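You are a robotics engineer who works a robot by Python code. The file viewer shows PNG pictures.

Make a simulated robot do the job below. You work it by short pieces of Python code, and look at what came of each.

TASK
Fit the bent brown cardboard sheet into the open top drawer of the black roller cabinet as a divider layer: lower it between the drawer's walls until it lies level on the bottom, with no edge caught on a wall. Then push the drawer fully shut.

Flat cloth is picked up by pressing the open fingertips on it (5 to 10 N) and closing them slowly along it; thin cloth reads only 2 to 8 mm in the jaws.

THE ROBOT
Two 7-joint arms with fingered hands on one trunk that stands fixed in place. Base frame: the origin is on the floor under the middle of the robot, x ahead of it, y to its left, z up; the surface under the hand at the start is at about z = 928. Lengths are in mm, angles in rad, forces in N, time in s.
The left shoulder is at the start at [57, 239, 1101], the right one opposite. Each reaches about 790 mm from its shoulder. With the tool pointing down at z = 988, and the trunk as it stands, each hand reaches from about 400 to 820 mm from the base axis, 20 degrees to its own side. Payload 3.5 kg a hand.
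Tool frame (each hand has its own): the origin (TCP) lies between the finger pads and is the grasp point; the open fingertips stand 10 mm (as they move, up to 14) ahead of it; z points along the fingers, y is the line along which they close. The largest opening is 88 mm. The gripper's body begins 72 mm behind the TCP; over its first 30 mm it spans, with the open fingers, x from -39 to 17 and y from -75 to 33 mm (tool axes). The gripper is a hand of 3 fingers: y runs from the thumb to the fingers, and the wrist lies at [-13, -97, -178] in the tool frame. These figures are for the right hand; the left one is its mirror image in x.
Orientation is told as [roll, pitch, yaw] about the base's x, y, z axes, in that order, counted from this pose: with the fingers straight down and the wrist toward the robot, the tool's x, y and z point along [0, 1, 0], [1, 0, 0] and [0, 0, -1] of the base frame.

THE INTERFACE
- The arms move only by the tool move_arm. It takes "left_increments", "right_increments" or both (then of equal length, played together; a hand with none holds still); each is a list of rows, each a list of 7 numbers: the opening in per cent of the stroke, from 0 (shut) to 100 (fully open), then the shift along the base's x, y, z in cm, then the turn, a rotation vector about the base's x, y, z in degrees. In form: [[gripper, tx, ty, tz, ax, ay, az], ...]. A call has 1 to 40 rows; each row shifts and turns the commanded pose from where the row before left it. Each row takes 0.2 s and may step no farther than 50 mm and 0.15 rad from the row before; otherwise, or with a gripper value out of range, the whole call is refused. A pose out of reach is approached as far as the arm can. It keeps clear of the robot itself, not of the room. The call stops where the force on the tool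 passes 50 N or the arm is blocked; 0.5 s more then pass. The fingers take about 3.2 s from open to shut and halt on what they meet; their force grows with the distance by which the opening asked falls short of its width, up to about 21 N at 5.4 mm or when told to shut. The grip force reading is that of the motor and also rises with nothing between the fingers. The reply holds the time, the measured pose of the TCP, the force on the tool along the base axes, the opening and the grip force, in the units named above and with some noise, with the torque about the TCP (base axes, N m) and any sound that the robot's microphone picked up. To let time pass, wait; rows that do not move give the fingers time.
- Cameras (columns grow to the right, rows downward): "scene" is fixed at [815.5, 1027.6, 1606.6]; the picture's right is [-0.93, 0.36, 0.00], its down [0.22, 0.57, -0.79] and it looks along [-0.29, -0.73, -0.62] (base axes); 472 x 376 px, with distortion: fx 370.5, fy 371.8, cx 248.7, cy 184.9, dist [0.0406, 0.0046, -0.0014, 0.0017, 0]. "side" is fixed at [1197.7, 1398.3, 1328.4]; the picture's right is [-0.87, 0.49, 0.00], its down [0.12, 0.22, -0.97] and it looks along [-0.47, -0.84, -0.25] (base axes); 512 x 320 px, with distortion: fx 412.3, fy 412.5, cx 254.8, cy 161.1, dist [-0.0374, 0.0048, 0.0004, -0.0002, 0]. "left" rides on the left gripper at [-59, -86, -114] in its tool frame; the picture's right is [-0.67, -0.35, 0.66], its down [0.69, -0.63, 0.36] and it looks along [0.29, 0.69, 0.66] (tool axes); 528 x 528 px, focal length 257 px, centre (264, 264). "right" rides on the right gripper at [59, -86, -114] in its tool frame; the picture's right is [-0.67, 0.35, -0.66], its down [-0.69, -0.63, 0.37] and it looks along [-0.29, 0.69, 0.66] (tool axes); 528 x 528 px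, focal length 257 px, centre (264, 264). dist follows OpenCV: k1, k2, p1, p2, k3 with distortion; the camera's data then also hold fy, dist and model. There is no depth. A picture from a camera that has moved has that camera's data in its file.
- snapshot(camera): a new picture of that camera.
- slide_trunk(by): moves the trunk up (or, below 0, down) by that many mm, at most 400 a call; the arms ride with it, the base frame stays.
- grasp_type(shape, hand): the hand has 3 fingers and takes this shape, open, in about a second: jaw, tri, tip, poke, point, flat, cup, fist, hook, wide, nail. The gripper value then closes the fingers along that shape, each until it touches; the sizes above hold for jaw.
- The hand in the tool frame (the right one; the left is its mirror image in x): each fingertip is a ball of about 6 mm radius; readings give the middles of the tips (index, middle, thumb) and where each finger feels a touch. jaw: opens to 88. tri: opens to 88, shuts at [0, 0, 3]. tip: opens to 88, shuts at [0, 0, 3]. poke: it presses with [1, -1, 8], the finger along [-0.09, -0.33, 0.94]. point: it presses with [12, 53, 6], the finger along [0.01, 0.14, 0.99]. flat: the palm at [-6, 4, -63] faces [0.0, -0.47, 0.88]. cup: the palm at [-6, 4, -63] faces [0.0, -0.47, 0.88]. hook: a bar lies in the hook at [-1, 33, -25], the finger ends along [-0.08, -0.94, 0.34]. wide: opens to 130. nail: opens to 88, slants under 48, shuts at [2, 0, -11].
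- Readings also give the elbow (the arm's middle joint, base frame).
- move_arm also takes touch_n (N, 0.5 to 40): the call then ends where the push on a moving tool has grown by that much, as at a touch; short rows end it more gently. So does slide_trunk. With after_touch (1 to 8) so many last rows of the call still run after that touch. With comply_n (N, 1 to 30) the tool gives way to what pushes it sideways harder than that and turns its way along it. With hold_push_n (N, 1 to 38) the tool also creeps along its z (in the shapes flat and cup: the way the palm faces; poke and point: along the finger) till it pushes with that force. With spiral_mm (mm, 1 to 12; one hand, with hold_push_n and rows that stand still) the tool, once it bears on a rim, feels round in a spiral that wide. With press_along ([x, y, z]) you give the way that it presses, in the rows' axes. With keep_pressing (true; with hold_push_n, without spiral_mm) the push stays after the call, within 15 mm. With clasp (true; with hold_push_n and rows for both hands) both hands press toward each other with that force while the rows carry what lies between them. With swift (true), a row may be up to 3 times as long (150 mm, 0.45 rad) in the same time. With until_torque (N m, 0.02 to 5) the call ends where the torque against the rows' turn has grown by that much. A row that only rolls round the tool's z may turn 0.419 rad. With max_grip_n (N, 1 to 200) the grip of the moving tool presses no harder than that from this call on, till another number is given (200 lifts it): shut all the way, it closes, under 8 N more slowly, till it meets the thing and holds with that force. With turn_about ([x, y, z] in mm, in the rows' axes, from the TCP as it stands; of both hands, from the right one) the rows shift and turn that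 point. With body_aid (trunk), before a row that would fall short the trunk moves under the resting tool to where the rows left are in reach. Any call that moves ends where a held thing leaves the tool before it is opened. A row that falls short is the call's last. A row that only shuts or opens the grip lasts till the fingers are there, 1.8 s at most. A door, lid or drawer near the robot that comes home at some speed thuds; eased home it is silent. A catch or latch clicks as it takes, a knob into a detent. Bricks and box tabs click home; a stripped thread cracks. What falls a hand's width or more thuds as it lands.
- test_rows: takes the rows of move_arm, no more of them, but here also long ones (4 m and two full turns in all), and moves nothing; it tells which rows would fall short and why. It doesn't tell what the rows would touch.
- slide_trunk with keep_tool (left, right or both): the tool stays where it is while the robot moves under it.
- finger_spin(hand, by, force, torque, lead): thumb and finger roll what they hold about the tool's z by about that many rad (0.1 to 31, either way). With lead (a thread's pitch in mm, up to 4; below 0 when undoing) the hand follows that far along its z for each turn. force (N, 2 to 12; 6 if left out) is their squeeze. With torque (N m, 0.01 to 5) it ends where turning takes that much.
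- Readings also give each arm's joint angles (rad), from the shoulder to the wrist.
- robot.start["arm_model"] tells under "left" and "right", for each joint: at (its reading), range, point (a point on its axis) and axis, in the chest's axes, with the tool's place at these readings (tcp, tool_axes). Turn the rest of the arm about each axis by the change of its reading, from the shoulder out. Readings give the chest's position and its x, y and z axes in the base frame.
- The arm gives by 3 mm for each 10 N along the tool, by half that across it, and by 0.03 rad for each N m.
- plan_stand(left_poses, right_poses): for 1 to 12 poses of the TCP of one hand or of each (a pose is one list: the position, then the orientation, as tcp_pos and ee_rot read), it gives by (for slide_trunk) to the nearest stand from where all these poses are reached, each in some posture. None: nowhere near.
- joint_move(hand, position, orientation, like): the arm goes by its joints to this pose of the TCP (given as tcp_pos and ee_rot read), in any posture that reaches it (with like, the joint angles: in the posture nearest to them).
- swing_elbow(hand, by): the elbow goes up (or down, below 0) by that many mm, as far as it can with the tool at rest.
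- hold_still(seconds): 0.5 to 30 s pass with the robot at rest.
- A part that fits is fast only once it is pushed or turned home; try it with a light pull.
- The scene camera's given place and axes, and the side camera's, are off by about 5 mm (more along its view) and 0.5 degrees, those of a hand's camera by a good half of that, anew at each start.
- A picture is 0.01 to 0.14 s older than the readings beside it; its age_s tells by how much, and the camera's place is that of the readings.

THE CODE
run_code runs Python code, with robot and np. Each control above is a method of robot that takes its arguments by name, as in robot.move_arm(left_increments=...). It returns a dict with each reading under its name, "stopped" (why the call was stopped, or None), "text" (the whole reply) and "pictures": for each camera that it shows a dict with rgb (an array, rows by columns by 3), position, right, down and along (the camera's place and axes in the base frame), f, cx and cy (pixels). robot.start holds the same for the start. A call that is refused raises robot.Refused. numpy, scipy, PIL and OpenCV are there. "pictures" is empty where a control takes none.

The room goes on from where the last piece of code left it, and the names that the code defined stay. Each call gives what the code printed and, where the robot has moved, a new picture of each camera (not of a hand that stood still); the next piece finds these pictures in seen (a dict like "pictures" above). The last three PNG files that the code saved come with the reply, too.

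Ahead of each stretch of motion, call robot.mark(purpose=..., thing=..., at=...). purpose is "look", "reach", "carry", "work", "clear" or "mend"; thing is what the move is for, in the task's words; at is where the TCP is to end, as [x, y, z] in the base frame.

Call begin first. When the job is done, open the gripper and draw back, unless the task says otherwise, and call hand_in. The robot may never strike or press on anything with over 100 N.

Request:
begin()

```text
The code runs in /workdir/runs/start0.
time_s: 0.0
left_tcp_pos: [282.8, 413.8, 1229.9]
left_ee_rot: [-0.002, 0.0, 0.0]
left_ft_force: [1.8, -0.2, -0.9]
left_torque: [0.01, -0.03, -0.01]
left_width: 87.6
left_gripper_force: 0.0
left_shape: jaw
left_fingertips: [[-4.4, 48.8, 1.5], [8.1, 49.4, 2.8], [-0.1, -50.6, 1.3]]
left_joint angles: [-0.714, 1.695, 1.984, 1.927, 2.861, -2.436, 1.443]
left_elbow: [43.5, 529.4, 1181.4]
right_tcp_pos: [461.4, 74.2, 1148.0]
right_ee_rot: [0.0, 0.002, 0.002]
right_ft_force: [-1.2, 1.0, -0.3]
right_torque: [-0.02, 0.0, 0.03]
right_width: 87.5
right_gripper_force: 0.1
right_shape: jaw
right_fingertips: [[5.0, 49.2, 1.4], [-8.6, 49.4, 2.5], [0.2, -50.4, 1.0]]
right_joint angles: [2.548, 0.618, -1.595, 1.616, -1.911, 1.658, -2.122]
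right_elbow: [299.2, -221.3, 1344.6]
trunk travel left (down, up): [-180.0, 274.0]
chest position: [32.1, 2.0, 1101.5]
chest axes: [[0.9798, 0.0, -0.2], [-0.0004, 1.0, -0.0018], [0.2, 0.0019, 0.9798]]
at 0 s; pictures: scene, right, left, side
```

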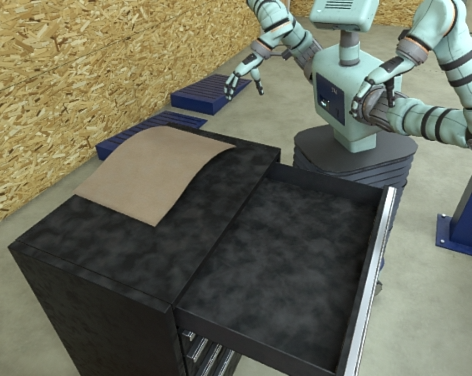

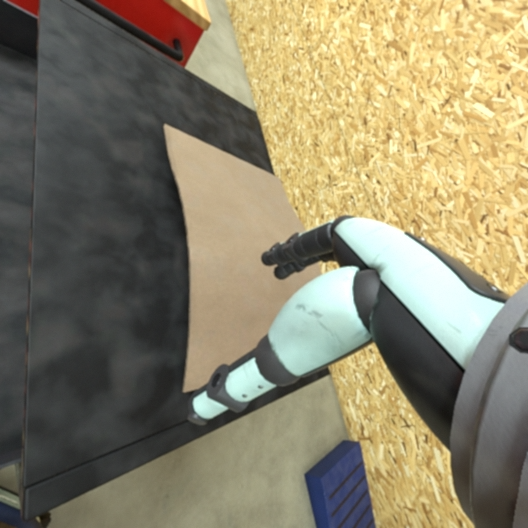

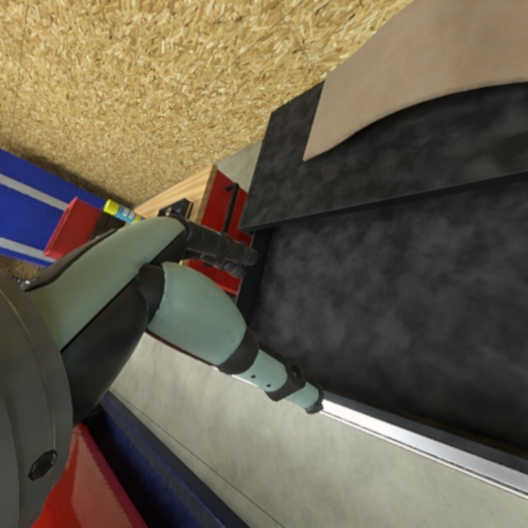

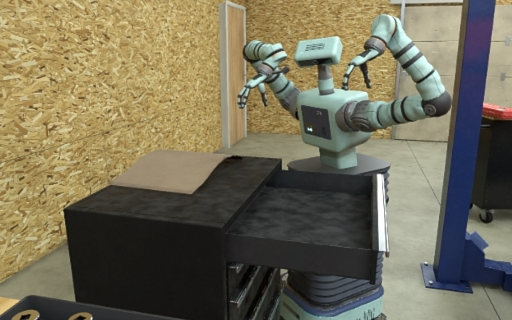

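```python
import cv2, json
from PIL import Image
S=robot.start
print(S.keys())
P0=S['pictures']
for k,p in P0.items():
    print(k,{a:(b if a!='rgb' else b.shape) for a,b in p.items()})
print(S['arm_model'])
def big(p,name,s=3,box=None,gamma=1.0):
    im=np.array(p['rgb']).astype(np.uint8)
    if box: im=im[box[1]:box[3],box[0]:box[2]]
    im=(255*(im/255.)**gamma).astype(np.uint8)
    im=cv2.resize(im,None,fx=s,fy=s,interpolation=cv2.INTER_CUBIC)
    Image.fromarray(im).save(name)
big(P0['scene'],'a.png',3,gamma=0.6)
big(P0['side'],'b.png',3,gamma=0.6)
big(P0['right'],'c.png',2,gamma=0.6)
```

```text
dict_keys(['stopped', 'text', 'time_s', 'left_tcp_pos', 'left_ee_rot', 'left_ft_force', 'left_torque', 'left_width', 'left_gripper_force', 'left_shape', 'left_fingertips', 'left_joint angles', 'left_elbow', 'right_tcp_pos', 'right_ee_rot', 'right_ft_force', 'right_torque', 'right_width', 'right_gripper_force', 'right_shape', 'right_fingertips', 'right_joint angles', 'right_elbow', 'trunk travel left (down, up)', 'chest position', 'chest axes', 'pictures', 'arm_model'])
scene {'position': array([ 815.5, 1027.6, 1606.6]), 'right': array([-0.9318,  0.3631,  0.    ]), 'down': array([ 0.2236,  0.5737, -0.788 ]), 'along': array([-0.2861, -0.7342, -0.6157]), 'f': 370.5, 'cx': 248.7, 'cy': 184.9, 'fy': 371.8, 'dist': array([ 0.0406,  0.0046, -0.0014,  0.0017,  0.    ]), 'model': 'radial', 'age_s': 0.061, 'rgb': (376, 472, 3)}
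right {'position': array([ 376.9,  132.1, 1262.6]), 'right': array([ 0.3509, -0.6692,  0.6551]), 'down': array([-0.629 , -0.6866, -0.3644]), 'along': array([ 0.6937, -0.2842, -0.6618]), 'f': 256.8, 'cx': 264.0, 'cy': 264.0, 'age_s': 0.04, 'rgb': (528, 528, 3)}
left {'position': array([ 198. ,  356.1, 1343.7]), 'right': array([-0.3488, -0.6702, -0.6551]), 'down': array([-0.6299,  0.6852, -0.3657]), 'along': array([ 0.6941,  0.2851, -0.6611]), 'f': 256.8, 'cx': 264.0, 'cy': 264.0, 'age_s': 0.056, 'rgb': (528, 528, 3)}
side {'position': array([1197.7, 1398.3, 1328.4]), 'right': array([-0.8737,  0.4865,  0.    ]), 'down': array([ 0.1236,  0.2219, -0.9672]), 'along': array([-0.4706, -0.845 , -0.254 ]), 'f': 412.3, 'cx': 254.8, 'cy': 161.1, 'fy': 412.5, 'dist': array([-0.0374,  0.0048,  0.0004, -0.0002,  0.    ]), 'model': 'radial', 'age_s': 0.106, 'rgb': (320, 512, 3)}
{'left': {'at': [-0.71454, 1.69419, 1.98531, 1.92754, 2.86042, -2.43718, 1.44339], 'range': [[-1.15192, 2.96706], [-0.40143, 2.56563], [-2.56563, 2.56563], [0.03491, 2.51327], [-2.86234, 2.86234], [-2.86234, 2.86234], [-3.00197, 3.00197]], 'point': [[37.1, 171.0, 1.1], [24.0, 237.0, 5.8], [13.5, 325.4, 20.8], [-2.7, 528.2, 83.2], [25.1, 511.2, 173.4], [84.7, 421.6, 335.3], [126.0, 421.7, 298.9]], 'axis': [[0.0011, -0.9548, -0.2972], [0.7569, 0.195, -0.6238], [0.1158, -0.9794, -0.1656], [0.9518, 0.1571, -0.2634], [-0.3065, 0.4612, -0.8327], [-0.9429, -0.1098, -0.3144], [-0.7505, -0.0021, 0.6608]], 'slides': [False, False, False, False, False, False, False], 'tcp': [215.5, 409.4, 180.6], 'tool_axes': [[-0.0006, 1.0, 0.0025], [0.9795, 0.0001, 0.2017], [0.2017, 0.0026, -0.9794]]}, 'right': {'at': [2.54905, 0.61785, -1.59453, 1.61617, -1.91183, 1.65876, -2.12162], 'range': [[-1.15192, 2.96706], [-0.40143, 2.56563],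 [-2.56563, 2.56563], [0.03491, 2.51327], [-2.86234, 2.86234], [-2.86234, 2.86234], [-3.00197, 3.00197]], 'point': [[37.2, -175.0, 0.5], [48.3, -231.7, 35.2], [96.0, -237.7, 111.7], [213.0, -223.5, 288.8], [244.1, -134.3, 305.7], [277.1, 56.6, 289.7], [318.3, 56.7, 253.3]], 'axis': [[-0.0004, -0.9559, 0.2938], [0.8308, -0.1638, -0.5319], [0.5285, -0.067, 0.8463], [-0.8265, 0.1871, 0.531], [0.1697, 0.9821, -0.082], [-0.1139, 0.4553, -0.883], [0.7498, 0.0029, -0.6616]], 'slides': [False, False, False, False, False, False, False], 'tcp': [407.6, 69.8, 135.0], 'tool_axes': [[-0.0016, 1.0, 0.0026], [0.9797, 0.0011, 0.2006], [0.2006, 0.0028, -0.9797]]}}
at 0 s; pictures: a.png, b.png, c.png
```

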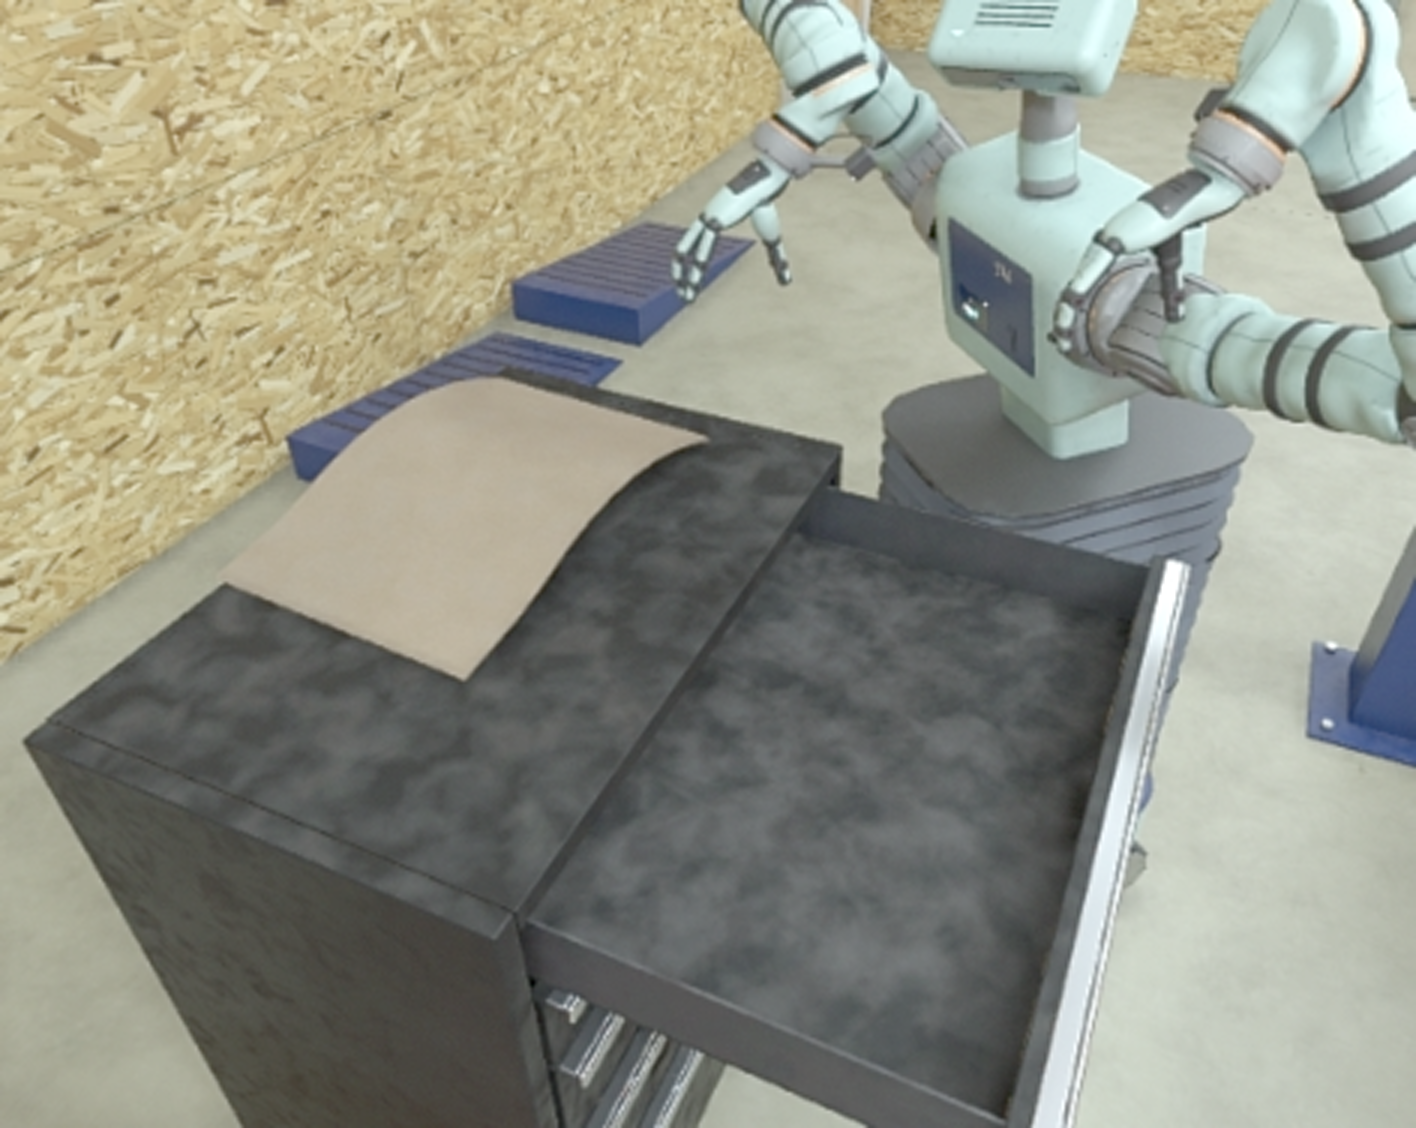

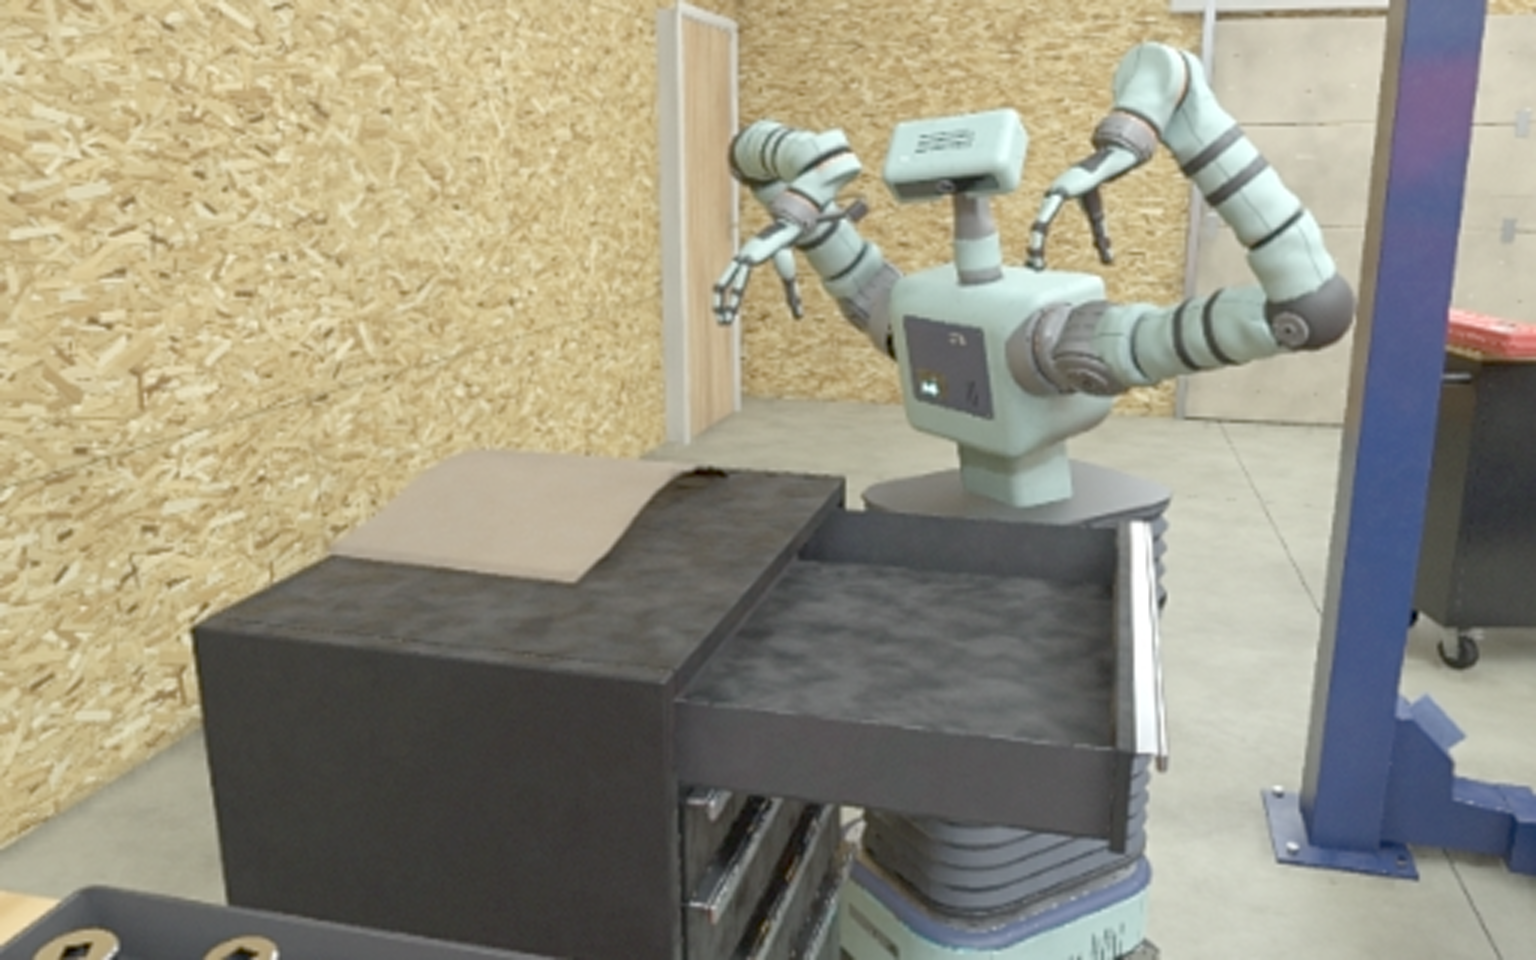

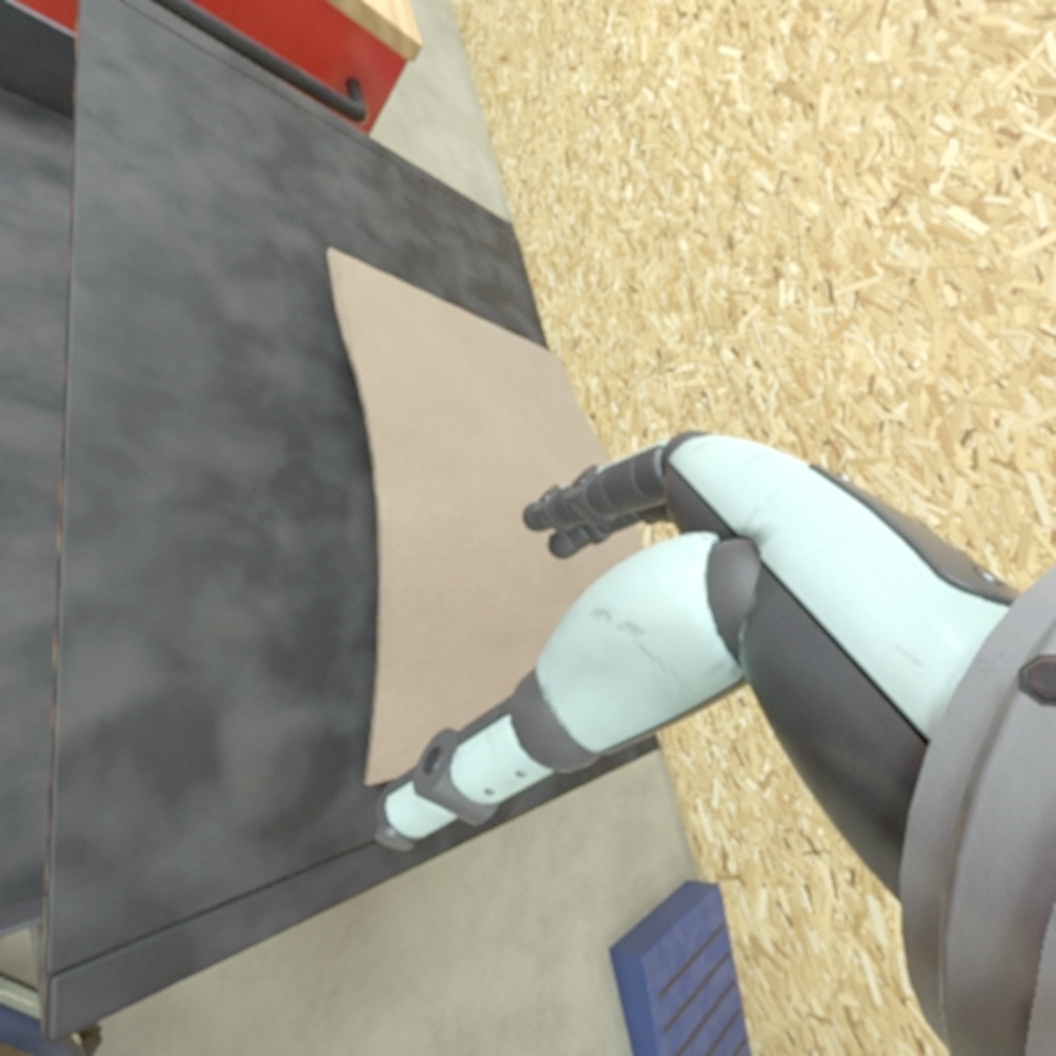

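```python
def K(p): return np.array([[p['f'],0,p['cx']],[0,p.get('fy',p['f']),p['cy']],[0,0,1.]])
def D(p): return np.array(p.get('dist',np.zeros(5)),float)
def Rm(p): return np.array([p['right'],p['down'],p['along']],float)
def ray(p,uv):
    n=cv2.undistortPoints(np.array([[uv]],float),K(p),D(p))[0,0]
    d=Rm(p).T@np.array([n[0],n[1],1.]); return np.array(p['position'],float),d/np.linalg.norm(d)
def proj(p,X):
    X=np.atleast_2d(np.array(X,float)); c=(X-np.array(p['position']))@Rm(p).T
    u,_=cv2.projectPoints(c.reshape(-1,1,3),np.zeros(3),np.zeros(3),K(p),D(p)); return u.reshape(-1,2)
def onz(p,uv,z):
    o,d=ray(p,uv); return o+d*(z-o[2])/d[2]
def tri(obs):
    A=np.zeros((3,3));b=np.zeros(3)
    for p,uv in obs:
        o,d=ray(p,uv);M=np.eye(3)-np.outer(d,d);A+=M;b+=M@o
    X=np.linalg.solve(A,b)
    return X.round(1),[ (proj(p,X)[0]-uv).round(1).tolist() for p,uv in obs]
def up(u,v,s): return ((u+.5)/s-.5,(v+.5)/s-.5)
sc,sd,rc,lc=P0['scene'],P0['side'],P0['right'],P0['left']
np.set_printoptions(suppress=True,precision=3,linewidth=150)
print('sheet far-left',tri([(sc,up(466,680,3)),(sd,up(577,582,3)),(rc,up(329,247,2)),(lc,(304,160))]))
print('sheet far-right',tri([(sc,up(225,582,3)),(sd,up(329,553,3)),(rc,up(555,353,2)),(lc,(326,75))]))
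print('sheet near-left',tri([(sc,up(711,439,3)),(rc,up(366,785,2))]))
print('cab far-left',tri([(sc,up(497,938,3)),(sd,up(668,684,3)),(lc,(239,229))]))
print('cab far-right',tri([(sc,up(25,741,3)),(sd,up(193,629,3)),(rc,up(513,224,2)),(lc,(272,112))]))
print('cab near-left',tri([(sc,up(841,446,3)),(sd,up(844,478,3)),(rc,up(47,1040,2))]))
print('cab near-right',tri([(sc,up(505,367,3)),(rc,up(660,745,2))]))
big(P0['left'],'a.png',2,gamma=0.6)
big(P0['scene'],'b.png',6,box=(60,105,290,245),gamma=0.6)
big(P0['side'],'c.png',8,box=(100,135,290,215),gamma=0.6)
```

```text
sheet far-left (array([794.9, 293.9, 928.9]), [[-1.7, 0.5], [0.4, -1.8], [0.2, 1.3], [0.3, 1.8]])
sheet far-right (array([989.4,  75.5, 929.4]), [[-3.6, 0.4], [1.6, -2.1], [0.1, 0.4], [1.4, 2.7]])
sheet near-left (array([461.1,   0.9, 928.3]), [[-0.4, -0.2], [-1.1, 0.5]])
cab far-left (array([816.9, 551.9, 923.6]), [[-0.8, 1.5], [-0.2, -1.8], [0.8, 0.7]])
cab far-right (array([1139.3,  232.2,  924.7]), [[-3.1, 1.6], [1.5, -2.5], [0.4, 1.5], [0.4, 1.5]])
cab near-left (array([324.8,  58.1, 919. ]), [[-0.7, 0.3], [1.5, -0.2], [6.2, -3.1]])
cab near-right (array([ 644.9, -253. ,  927.3]), [[-0.1, -0.1], [-0.1, -0.0]])
at 0 s; pictures: a.png, b.png, c.png
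```

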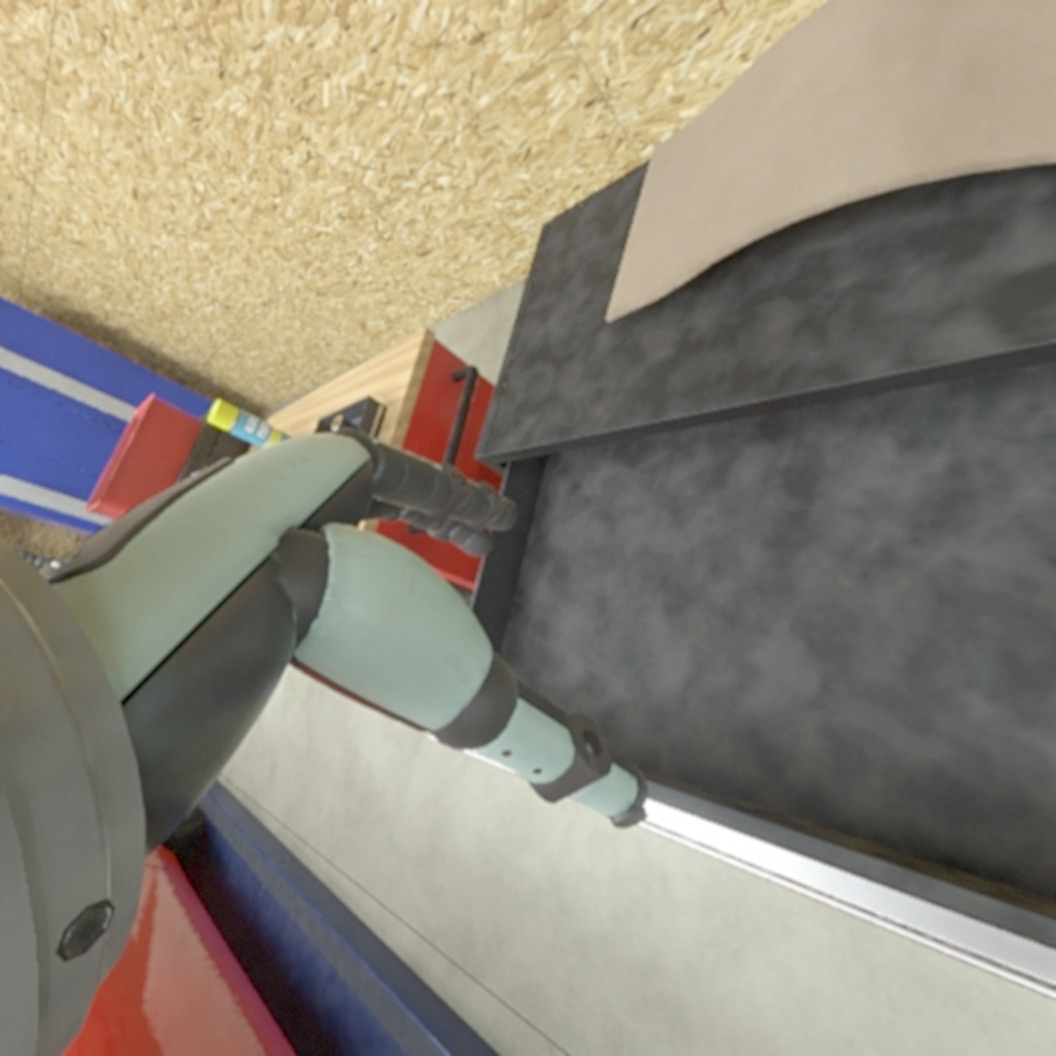

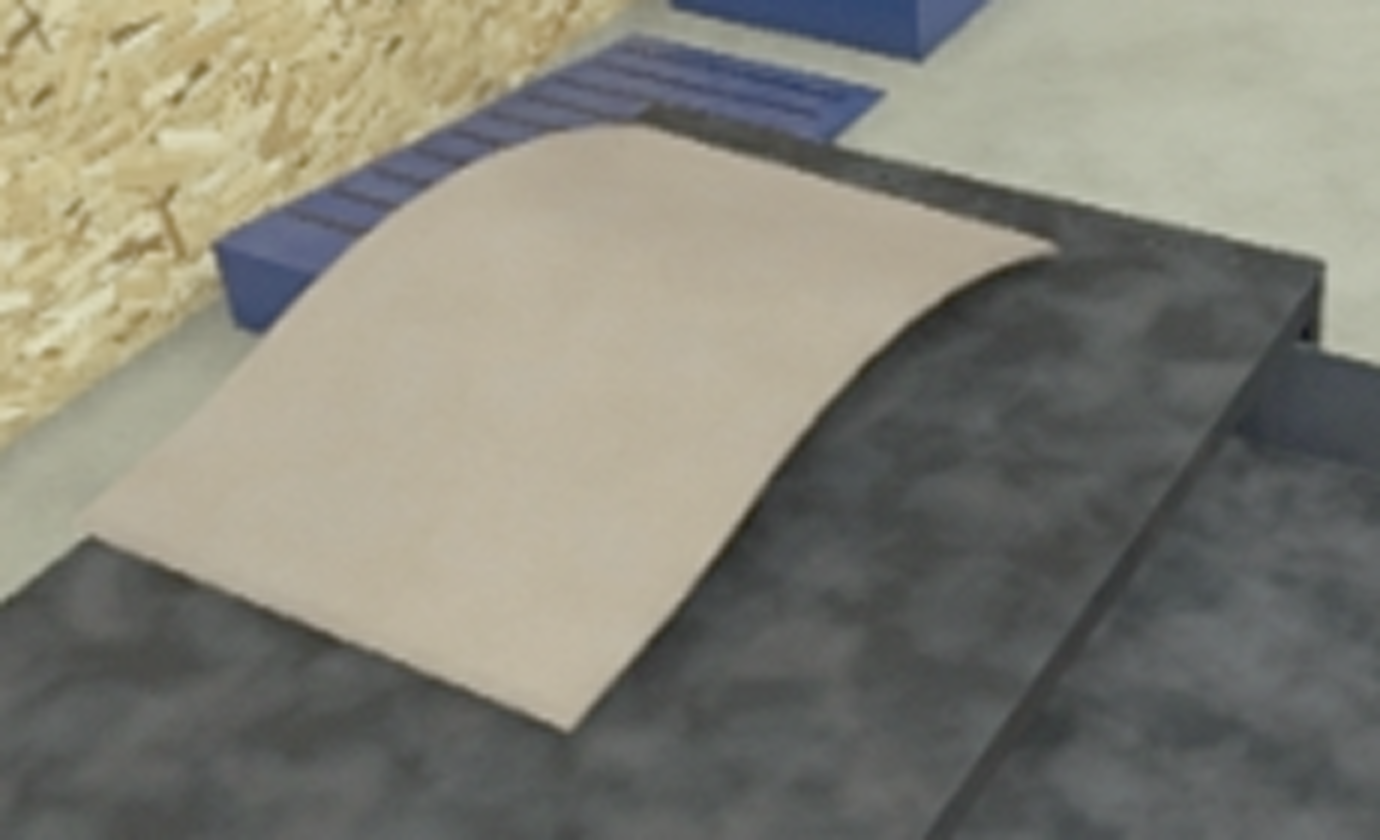

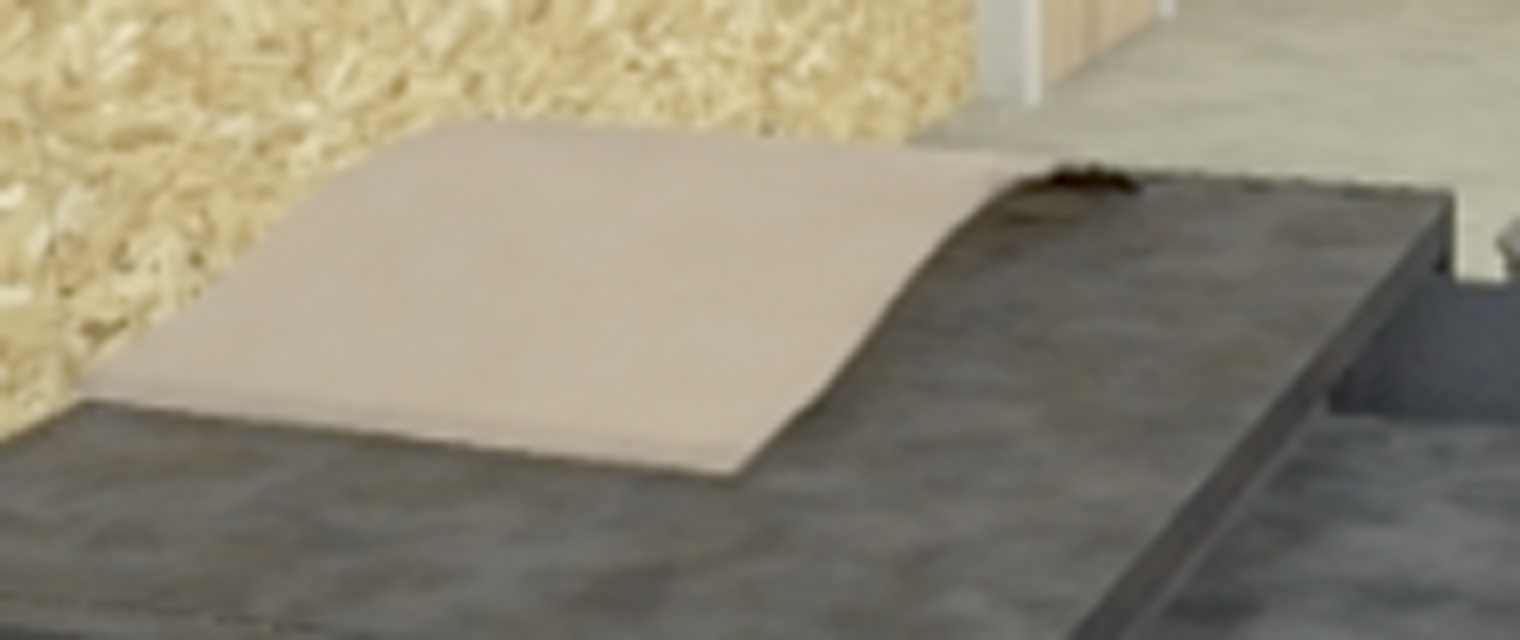

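```python
def snap(cam,n=1):
    ps=[]
    for i in range(n):
        r=robot.snapshot(camera=cam); ps.append(r['pictures'][cam])
    p=dict(ps[-1]); p['rgb']=np.mean([np.array(q['rgb'],float) for q in ps],0)
    for k in ['position','right','down','along']: p[k]=np.mean([np.array(q[k],float) for q in ps],0)
    return p
A0={c:snap(c,6) for c in ['scene','side','right','left']}
def big(p,name,s=3,box=None,gamma=1.0,pts=None,lines=None,gain=1.0):
    im=np.array(p['rgb'],float)
    if box is None: box=(0,0,im.shape[1],im.shape[0])
    im=im[box[1]:box[3],box[0]:box[2]]
    im=(255*np.clip(gain*im/255.,0,1)**gamma)
    im=np.clip(cv2.resize(im,None,fx=s,fy=s,interpolation=cv2.INTER_CUBIC),0,255).astype(np.uint8).copy()
    f=lambda u:(int(round((u[0]-box[0]+.5)*s-.5)),int(round((u[1]-box[1]+.5)*s-.5)))
    if pts is not None:
        for u in proj(p,pts): cv2.circle(im,f(u),3,(255,0,0),-1)
    if lines is not None:
        for L in lines:
            L=np.array(L,float); Q=np.concatenate([np.linspace(a,b,12) for a,b in zip(L[:-1],L[1:])])
            Q=Q[((Q-p['position'])@p['along'])>20]
            if len(Q)<2: continue
            U=proj(p,Q)
            for a,b in zip(U[:-1],U[1:]):
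                if np.abs(a).max()<3000 and np.abs(b).max()<3000: cv2.line(im,f(a),f(b),(0,255,0),1,cv2.LINE_AA)
    Image.fromarray(im).save(name)
big(A0['scene'],'a.png',5,box=(160,135,410,376),gamma=0.5)
big(A0['side'],'b.png',7,box=(210,145,400,295),gamma=0.5)
big(A0['right'],'c.png',4,box=(130,100,340,410),gamma=0.6)
print(robot.snapshot(camera='scene')['text'])
```

```text
taken
at 0 s; pictures: a.png, b.png, c.png
```

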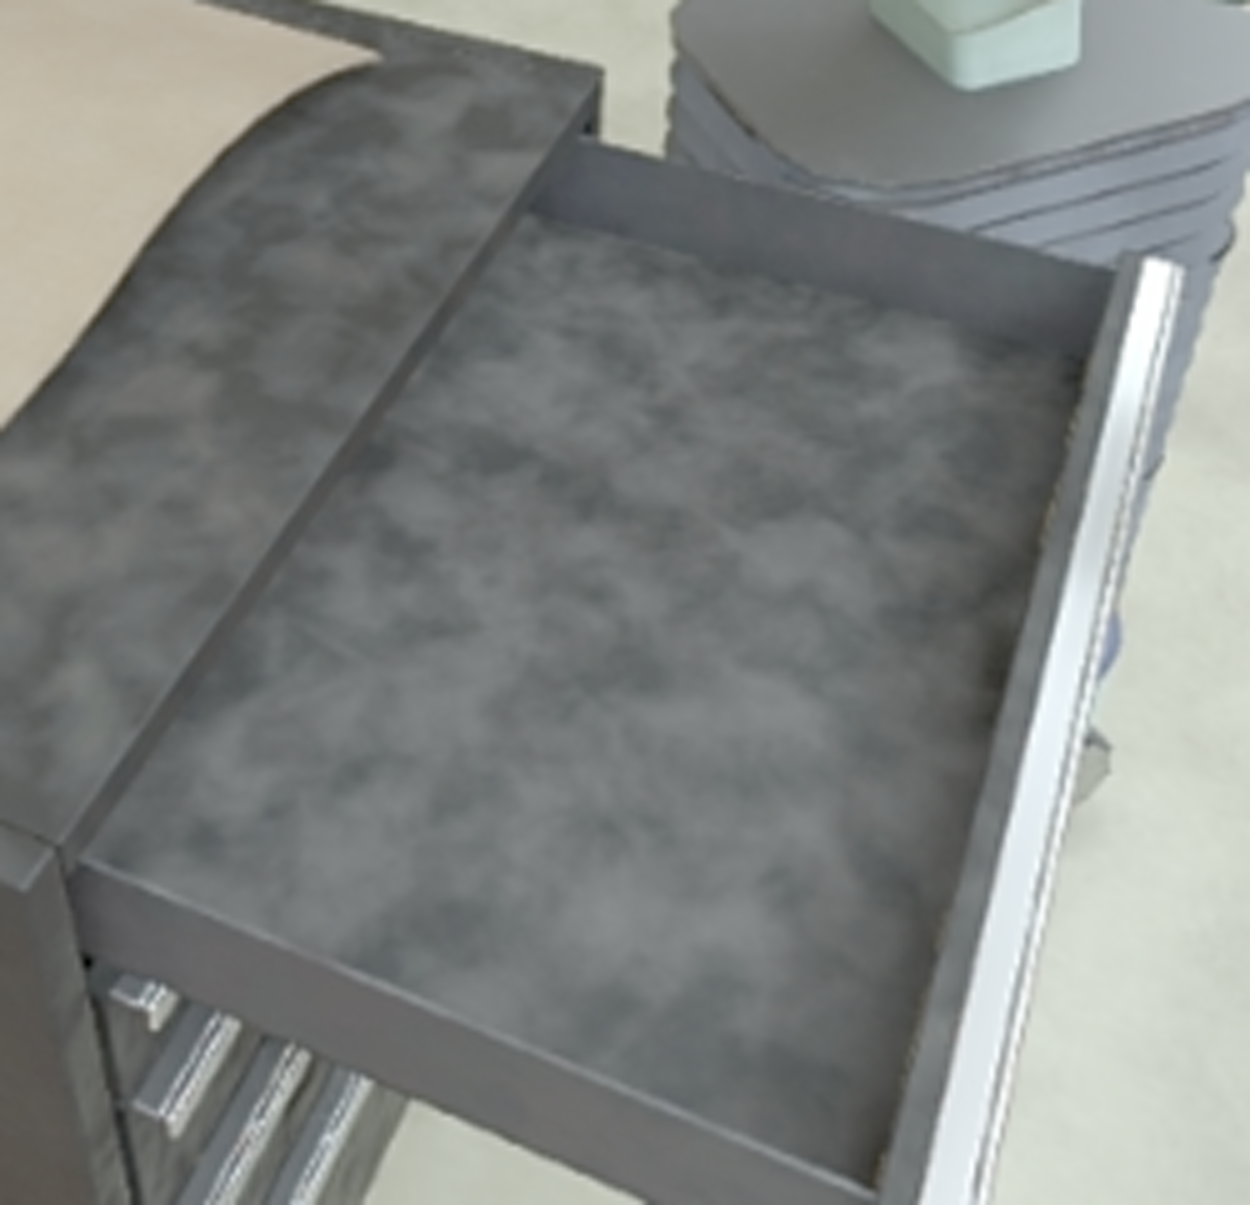

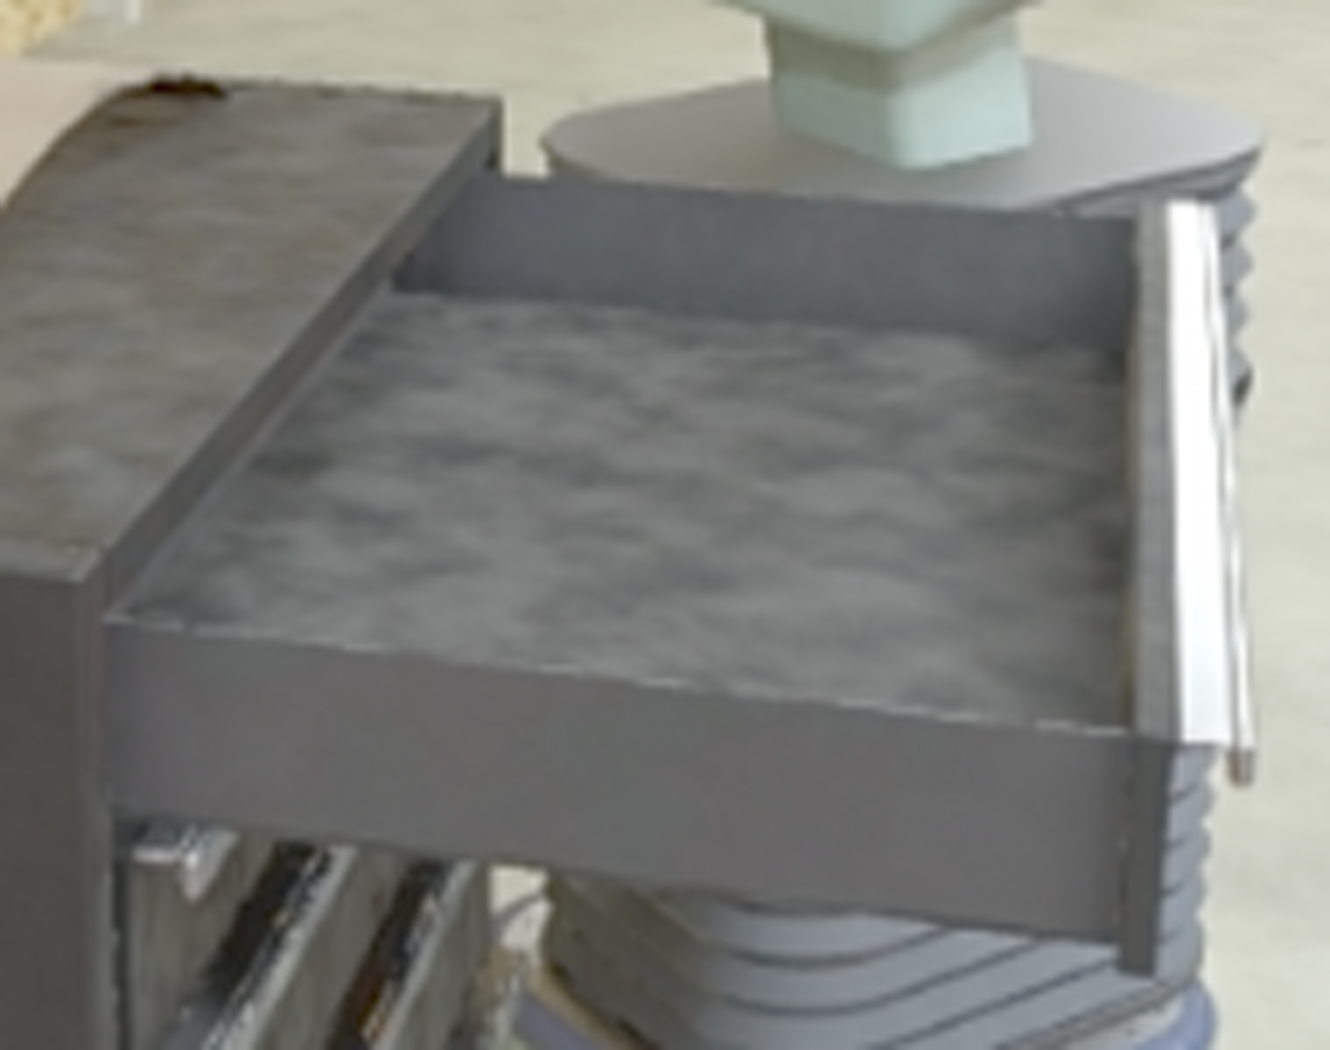

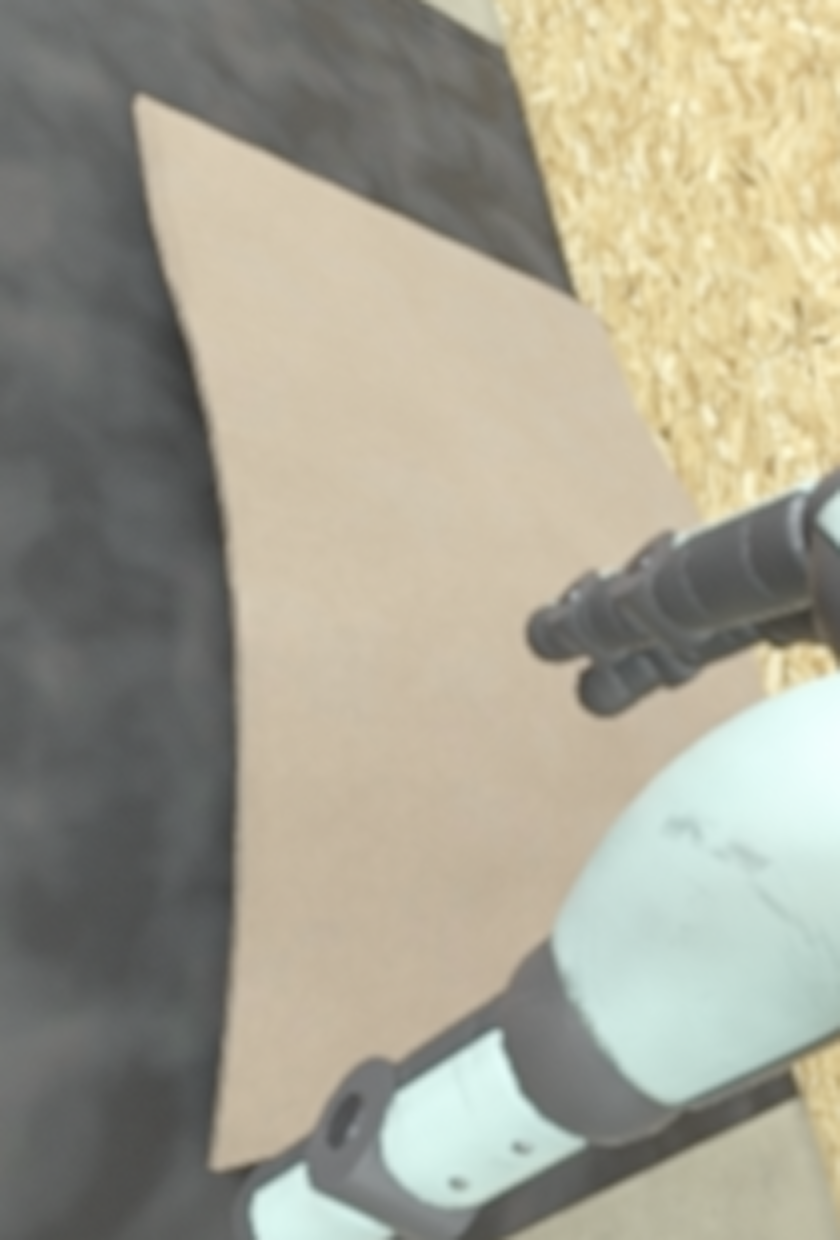

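```python
from scipy.optimize import least_squares
from scipy.spatial.transform import Rotation as Rot
def crop(u,v,s,b): return ((u+.5)/s-.5+b[0],(v+.5)/s-.5+b[1])
cams=['scene','side','right','left']
def adj(p,d):
    q=dict(p); R=Rot.from_rotvec(d[3:]).as_matrix()
    q['position']=np.array(p['position'])+d[:3]
    for k in ['right','down','along']: q[k]=R@np.array(p[k])
    return q
names=['ox','oy','th','zt','W','Dp','u0','u1','zw','zb','vf','vo','vh','zf','uf0','uf1','ax','ay','bx','by','cx','cy','zu']
x0=dict(ox=325,oy=60,th=np.pi/4,zt=928,W=695,Dp=452,u0=25,u1=670,zw=890,zb=820,vf=370,vo=388,vh=415,zf=892,uf0=22,uf1=673,ax=795,ay=294,bx=989,by=75,cx=461,cy=1,zu=815)
def model(m):
    U=np.array([np.cos(m['th']),np.sin(m['th']),0]);V=np.array([-U[1],U[0],0]);O=np.array([m['ox'],m['oy'],0])
    return lambda u,v,z:O+u*U+v*V+np.array([0,0,z])
bs=(160,135);bd=(210,145)
def resid(x,verbose=False):
    m=dict(zip(names,x[:len(names)]));C=model(m);dd=x[len(names):].reshape(4,6)
    c={k:adj(A0[k],dd[i]) for i,k in enumerate(cams)}
    zt=m['zt']
    pts=[(C(m['W'],0,zt),{'scene':crop(24,891,5,bs),'side':crop(82,582,7,bd),'left':up(476,457,2)}),
     (C(m['W'],-m['Dp'],zt),{'scene':up(25,741,3),'side':up(193,629,3),'right':up(513,224,2),'left':up(545,224,2)}),
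     (C(0,0,zt),{'scene':crop(603,69,5,bs),'side':crop(501,100,7,bd),'right':up(51,1040,2)}),
     (C(0,-m['Dp'],zt),{'scene':crop(650,103,6,(60,105)),'right':up(661,748,2)}),
     ([m['ax'],m['ay'],zt+2],{'scene':crop(570,734,6,(60,105)),'side':crop(738,476,8,(100,135)),'right':crop(135,92,4,(130,100)),'left':up(607,322,2)}),
     ([m['bx'],m['by'],zt+2],{'scene':crop(76,530,6,(60,105)),'side':crop(72,396,8,(100,135)),'right':crop(600,312,4,(130,100))}),
     ([m['cx'],m['cy'],zt+2],{'scene':crop(1062,247,6,(60,105)),'right':crop(210,1171,4,(130,100))}),
     ([461.4-50.4,74.4,1147],{'scene':up(785,277,3),'side':up(797,313,3)}),
     ([282.8-50.6,413.7,1228.6],{'scene':up(1176,314,3),'side':up(1107,259,3)}),
     (C(m['u1'],m['vf'],m['zw']),{'scene':crop(880,1197,5,bs),'side':crop(1130,735,7,bd)}),
     (C(m['u0'],m['vf'],m['zw']),{'scene':crop(1117,270,5,bs),'side':crop(1138,220,7,bd)}),
     (C(m['u1'],m['vf'],m['zu']),{'side':crop(1120,942,7,bd)}),
     (C(m['uf0'],m['vo'],m['zf']),{'scene':crop(1143,257,5,bs),'side':crop(1168,202,7,bd)}),
     (C(m['uf0'],m['vf'],m['zf']),{'scene':crop(1121,252,5,bs),'side':crop(1140,200,7,bd)}),
     (C(m['uf1'],m['vo'],m['zf']),{'side':crop(1177,740,7,bd)}),
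     (C(m['uf0'],m['vh'],m['zf']),{'scene':crop(1186,268,5,bs),'side':crop(1216,205,7,bd)}),
     (C(m['uf1'],m['vh'],m['zf']),{'side':crop(1254,747,7,bd)}),
    ]
    lines=[((m['u0'],0,m['zw']),(m['u0'],300,m['zw']),{'scene':[crop(600,141,5,bs),crop(900,216,5,bs)],'side':[crop(520,178,7,bd),crop(900,204,7,bd)]}),
     ((m['u1'],0,m['zw']),(m['u1'],300,m['zw']),{'scene':[crop(85,860,5,bs),crop(500,1036,5,bs)],'side':[crop(110,620,7,bd),crop(620,674,7,bd)]}),
     ((m['u0'],0,m['zb']),(m['u0'],300,m['zb']),{'scene':[crop(540,214,5,bs),crop(1000,338,5,bs)],'side':[crop(400,292,7,bd),crop(950,335,7,bd)]}),
     ((m['u1'],0,m['zu']),(m['u1'],300,m['zu']),{'scene':[crop(410,1100,5,bs),crop(645,1203,5,bs)],'side':[crop(120,818,7,bd),crop(520,868,7,bd)]}),
     ((0,0,zt),(600,0,zt),{'right':[up(60,500,2),up(70,250,2),up(51,850,2)],'left':[up(1050,343,2),up(760,402,2)]}),
     ((m['u1'],0,m['zb']),(m['u1'],100,m['zb']),{'right':[up(2,87,2),up(72,120,2)]}),
     ((m['u1'],0,m['zw']),(m['u1'],100,m['zw']),{'right':[up(15,2,2),up(75,35,2)]}),
     ((100,m['vo'],m['zf']),(600,m['vo'],m['zf']),{'left':[up(648,798,2),up(1054,937,2)]}),
     ((100,m['vh'],m['zf']),(600,m['vh'],m['zf']),{'left':[up(645,828,2),up(1054,991,2)]}),
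    ]
    r=[]
    for X,o in pts:
        for k,uv in o.items():
            e=proj(c[k],X)[0]-uv; r+=list(e/0.6)
            if verbose: print(k,np.round(X),e.round(1))
    for a,b,o in lines:
        for k,uvs in o.items():
            A,B=C(*a),C(*b)
            for uv in uvs:
                oo,d=ray(c[k],uv);n=np.cross(A-oo,B-oo);n/=np.linalg.norm(n);e=n@d*c[k]['f'];r.append(e/0.6)
                if verbose: print('line',k,np.round(a),round(e,1))
    for i in range(4):
        s=1 if i<2 else .6
        r+=list(dd[i,:3]/(5*s))+list(dd[i,3:]/(0.0087*s))
    r.append((zt-928)/2); r.append((m['u0']+m['u1']-m['W'])/1); r.append((m['uf0']+m['uf1']-m['W'])/1)
    return np.array(r)
xx=np.r_[[x0[n] for n in names],np.zeros(24)]
sol=least_squares(resid,xx,loss='soft_l1',x_scale='jac')
M=dict(zip(names,sol.x));print({k:round(v,3) for k,v in M.items()});dd=sol.x[len(names):].reshape(4,6);print(dd)
resid(sol.x,True)
C=model(M);B0={k:adj(A0[k],dd[i]) for i,k in enumerate(cams)}
```

```text
{'ox': np.float64(328.034), 'oy': np.float64(59.951), 'th': np.float64(0.787), 'zt': np.float64(925.574), 'W': np.float64(693.451), 'Dp': np.float64(454.325), 'u0': np.float64(39.577), 'u1': np.float64(653.882), 'zw': np.float64(891.935), 'zb': np.float64(817.898), 'vf': np.float64(350.871), 'vo': np.float64(364.219), 'vh': np.float64(388.494), 'zf': np.float64(897.535), 'uf0': np.float64(27.988), 'uf1': np.float64(665.518), 'ax': np.float64(796.487), 'ay': np.float64(292.271), 'bx': np.float64(993.135), 'by': np.float64(66.532), 'cx': np.float64(465.732), 'cy': np.float64(-1.576), 'zu': np.float64(813.637)}
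[[-1.19   1.055  1.762 -0.     0.     0.007]
 [-1.782 -4.228 -0.414 -0.005 -0.004 -0.003]
 [ 5.056 -0.071 -2.766 -0.007  0.001 -0.003]
 [ 0.403  0.394  1.758 -0.005  0.007  0.001]]
scene [818. 551. 926.] [0.6 0.1]
side [818. 551. 926.] [ 0.3 -0.7]
left [818. 551. 926.] [0.4 0.1]
scene [1139.  230.  926.] [-0.6 -0. ]
side [1139.  230.  926.] [ 0.3 -0.1]
right [1139.  230.  926.] [ 0.2 -0.4]
left [1139.  230.  926.] [-0.8  0.3]
scene [328.  60. 926.] [ 0.4 -0.3]
side [328.  60. 926.] [ 0.5 -0.3]
right [328.  60. 926.] [-1.4 -0. ]
scene [ 650. -261.  926.] [0.6 0.1]
right [ 650. -261.  926.] [ 0.3 -0.8]
scene [796. 292. 928.] [-0.3  0.1]
side [796. 292. 928.] [-0.5  0.2]
right [796. 292. 928.] [-0.4  0.3]
left [796. 292. 928.] [0.3 0.3]
scene [993.  67. 928.] [-0.2 -0.3]
side [993.  67. 928.] [-0.2  0.3]
right [993.  67. 928.] [-0.8  0.3]
scene [466.  -2. 928.] [0.1 0.6]
right [466.  -2. 928.] [0.1 0.1]
scene [ 411.   74. 1147.] [-0.2  0.1]
side [ 411.   74. 1147.] [0.3 0.4]
scene [ 232.  414. 1229.] [0.1 0.1]
side [ 232.  414. 1229.] [-0.4 -0. ]
scene [541. 771. 892.] [-0.2  0.4]
side [541. 771. 892.] [ 0.4 -0.1]
scene [108. 336. 892.] [-0.1 -0.1]
side [108. 336. 892.] [ 0.2 -0.3]
side [541. 771. 814.] [-0.5  0.6]
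scene [ 90. 337. 898.] [ 0.2 -0. ]
side [ 90. 337. 898.] [-0.2  0.2]
scene [ 99. 328. 898.] [ 0.  -0.1]
side [ 99. 328. 898.] [0.1 0.2]
side [540. 788. 898.] [-0.1 -0.2]
scene [ 73. 354. 898.] [-0.1 -0.2]
side [ 73. 354. 898.] [-0.3  0.2]
side [523. 806. 898.] [0.1 0.1]
line scene [ 40.   0. 892.] -0.3
line scene [ 40.   0. 892.] -0.1
line side [ 40.   0. 892.] 0.4
line side [ 40.   0. 892.] 0.4
line scene [654.   0. 892.] -0.1
line scene [654.   0. 892.] 0.0
line side [654.   0. 892.] 0.1
line side [654.   0. 892.] -0.4
line scene [ 40.   0. 818.] -0.3
line scene [ 40.   0. 818.] 0.3
line side [ 40.   0. 818.] -0.1
line side [ 40.   0. 818.] -0.2
line scene [654.   0. 814.] 0.8
line scene [654.   0. 814.] 0.4
line side [654.   0. 814.] 0.2
line side [654.   0. 814.] -0.2
line right [  0.   0. 926.] -1.6
line right [  0.   0. 926.] -1.0
line right [  0.   0. 926.] -0.9
line left [  0.   0. 926.] -0.4
line left [  0.   0. 926.] -0.8
line right [654.   0. 818.] 0.1
line right [654.   0. 818.] -0.4
line right [654.   0. 892.] 0.2
line right [654.   0. 892.] -0.1
line left [100. 364. 898.] -1.0
line left [100. 364. 898.] 1.3
line left [100. 388. 898.] -0.4
line left [100. 388. 898.] 0.9
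at 0 s; pictures: none, as the robot has not moved
```

```python
def sheetmask(p):
    im=np.array(p['rgb'],float);return im
from scipy.ndimage import map_coordinates
def samp(p,uv,ch=0):
    uv=np.atleast_2d(uv);return map_coordinates(np.array(p['rgb'],float)[:,:,ch],[uv[:,1],uv[:,0]],order=1,mode='nearest')
a=np.array([M['ax'],M['ay'],0]);b=np.array([M['bx'],M['by'],0]);c=np.array([M['cx'],M['cy'],0])
Ls=np.linalg.norm(a-c);Us=(a-c)/Ls;Vs=np.array([-Us[1],Us[0],0]);print(Ls,np.degrees(np.arctan2(Us[1],Us[0])),(b-a)@Us,(b-a)@Vs)
for s in np.arange(10,Ls,20):
    out=[];obs=[]
    for k in cams:
        zs=np.arange(900,1010,.25);X=c+s*Us+zs[:,None]*np.array([0,0,1.])
        U=proj(B0[k],X);ok=(U[:,0]>0)&(U[:,0]<B0[k]['rgb'].shape[1]-1)
        v=samp(B0[k],U)
        th=(np.percentile(v,95)+v.min())/2
        i=np.argmax(v>th)
        out.append(zs[i] if ok[i] and v.max()>100 else np.nan)
    print(round(s),np.round(out,1))
print('back edge')
for s in np.arange(10,Ls,20):
    out=[]
    for k in ['scene','side','left']:
        zs=np.arange(900,1030,.5);X=c+s*Us+(b-a)@Vs*Vs+zs[:,None]*np.array([0,0,1.])
        U=proj(B0[k],X);r_,g_,b_=[samp(B0[k],U,i) for i in range(3)]
        f=(r_-g_)-0.75*(g_-b_)
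        m=(f>3)&(r_>100)&(r_>b_+15)
        idx=np.where(m)[0]
        if len(idx):
            br=np.where(np.diff(idx)>1)[0]; e=idx[br[0]] if len(br) else idx[-1]; out.append(zs[e])
        else: out.append(np.nan)
    print(round(s),out)
```

```text
442.4300085453428 41.61824890204834 -2.9159151737618085 -299.3661197595565
10 [968.5 943.8 932.8   nan]
30 [942.  947.8 941.8   nan]
50 [949.8 953.8 950.2 950.2]
70 [956.5 959.8 957.5 957.2]
90 [962.  964.  961.8 962.8]
110 [967.  969.  966.8 967.8]
130 [970.2 971.5 971.  971.5]
150 [973.2 973.8 973.8 973.8]
170 [974.8 977.  975.2 975.2]
190 [975.  977.5 974.2 975.8]
210 [974.2 975.8 974.  974.5]
230 [972.2 973.2 971.5 972.5]
250 [969.  970.8 969.  969.8]
270 [965.8 966.2 964.  965.5]
290 [960.2 961.5 959.  960.5]
310 [953.5 955.8 952.8 954. ]
330 [947.5 949.5 945.5 948. ]
350 [943.5 944.2 941.2 942.5]
370 [939.  939.2 936.2 938.5]
390 [936.2 937.5 933.5 935.8]
410 [934.2 935.  930.8 933.5]
430 [931.5 932.2 927.  930.2]
back edge
10 [nan, nan, nan]
30 [nan, nan, nan]
50 [nan, nan, nan]
70 [nan, nan, nan]
90 [nan, nan, nan]
110 [nan, nan, nan]
130 [nan, nan, nan]
150 [nan, nan, nan]
170 [nan, nan, nan]
190 [nan, nan, nan]
210 [nan, nan, nan]
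230 [nan, nan, nan]
250 [nan, nan, nan]
270 [nan, nan, nan]
290 [nan, nan, nan]
310 [nan, nan, nan]
330 [nan, nan, nan]
350 [nan, nan, nan]
370 [nan, nan, nan]
390 [nan, nan, nan]
410 [nan, nan, nan]
430 [nan, nan, nan]
at 0 s; pictures: none, as the robot has not moved
```

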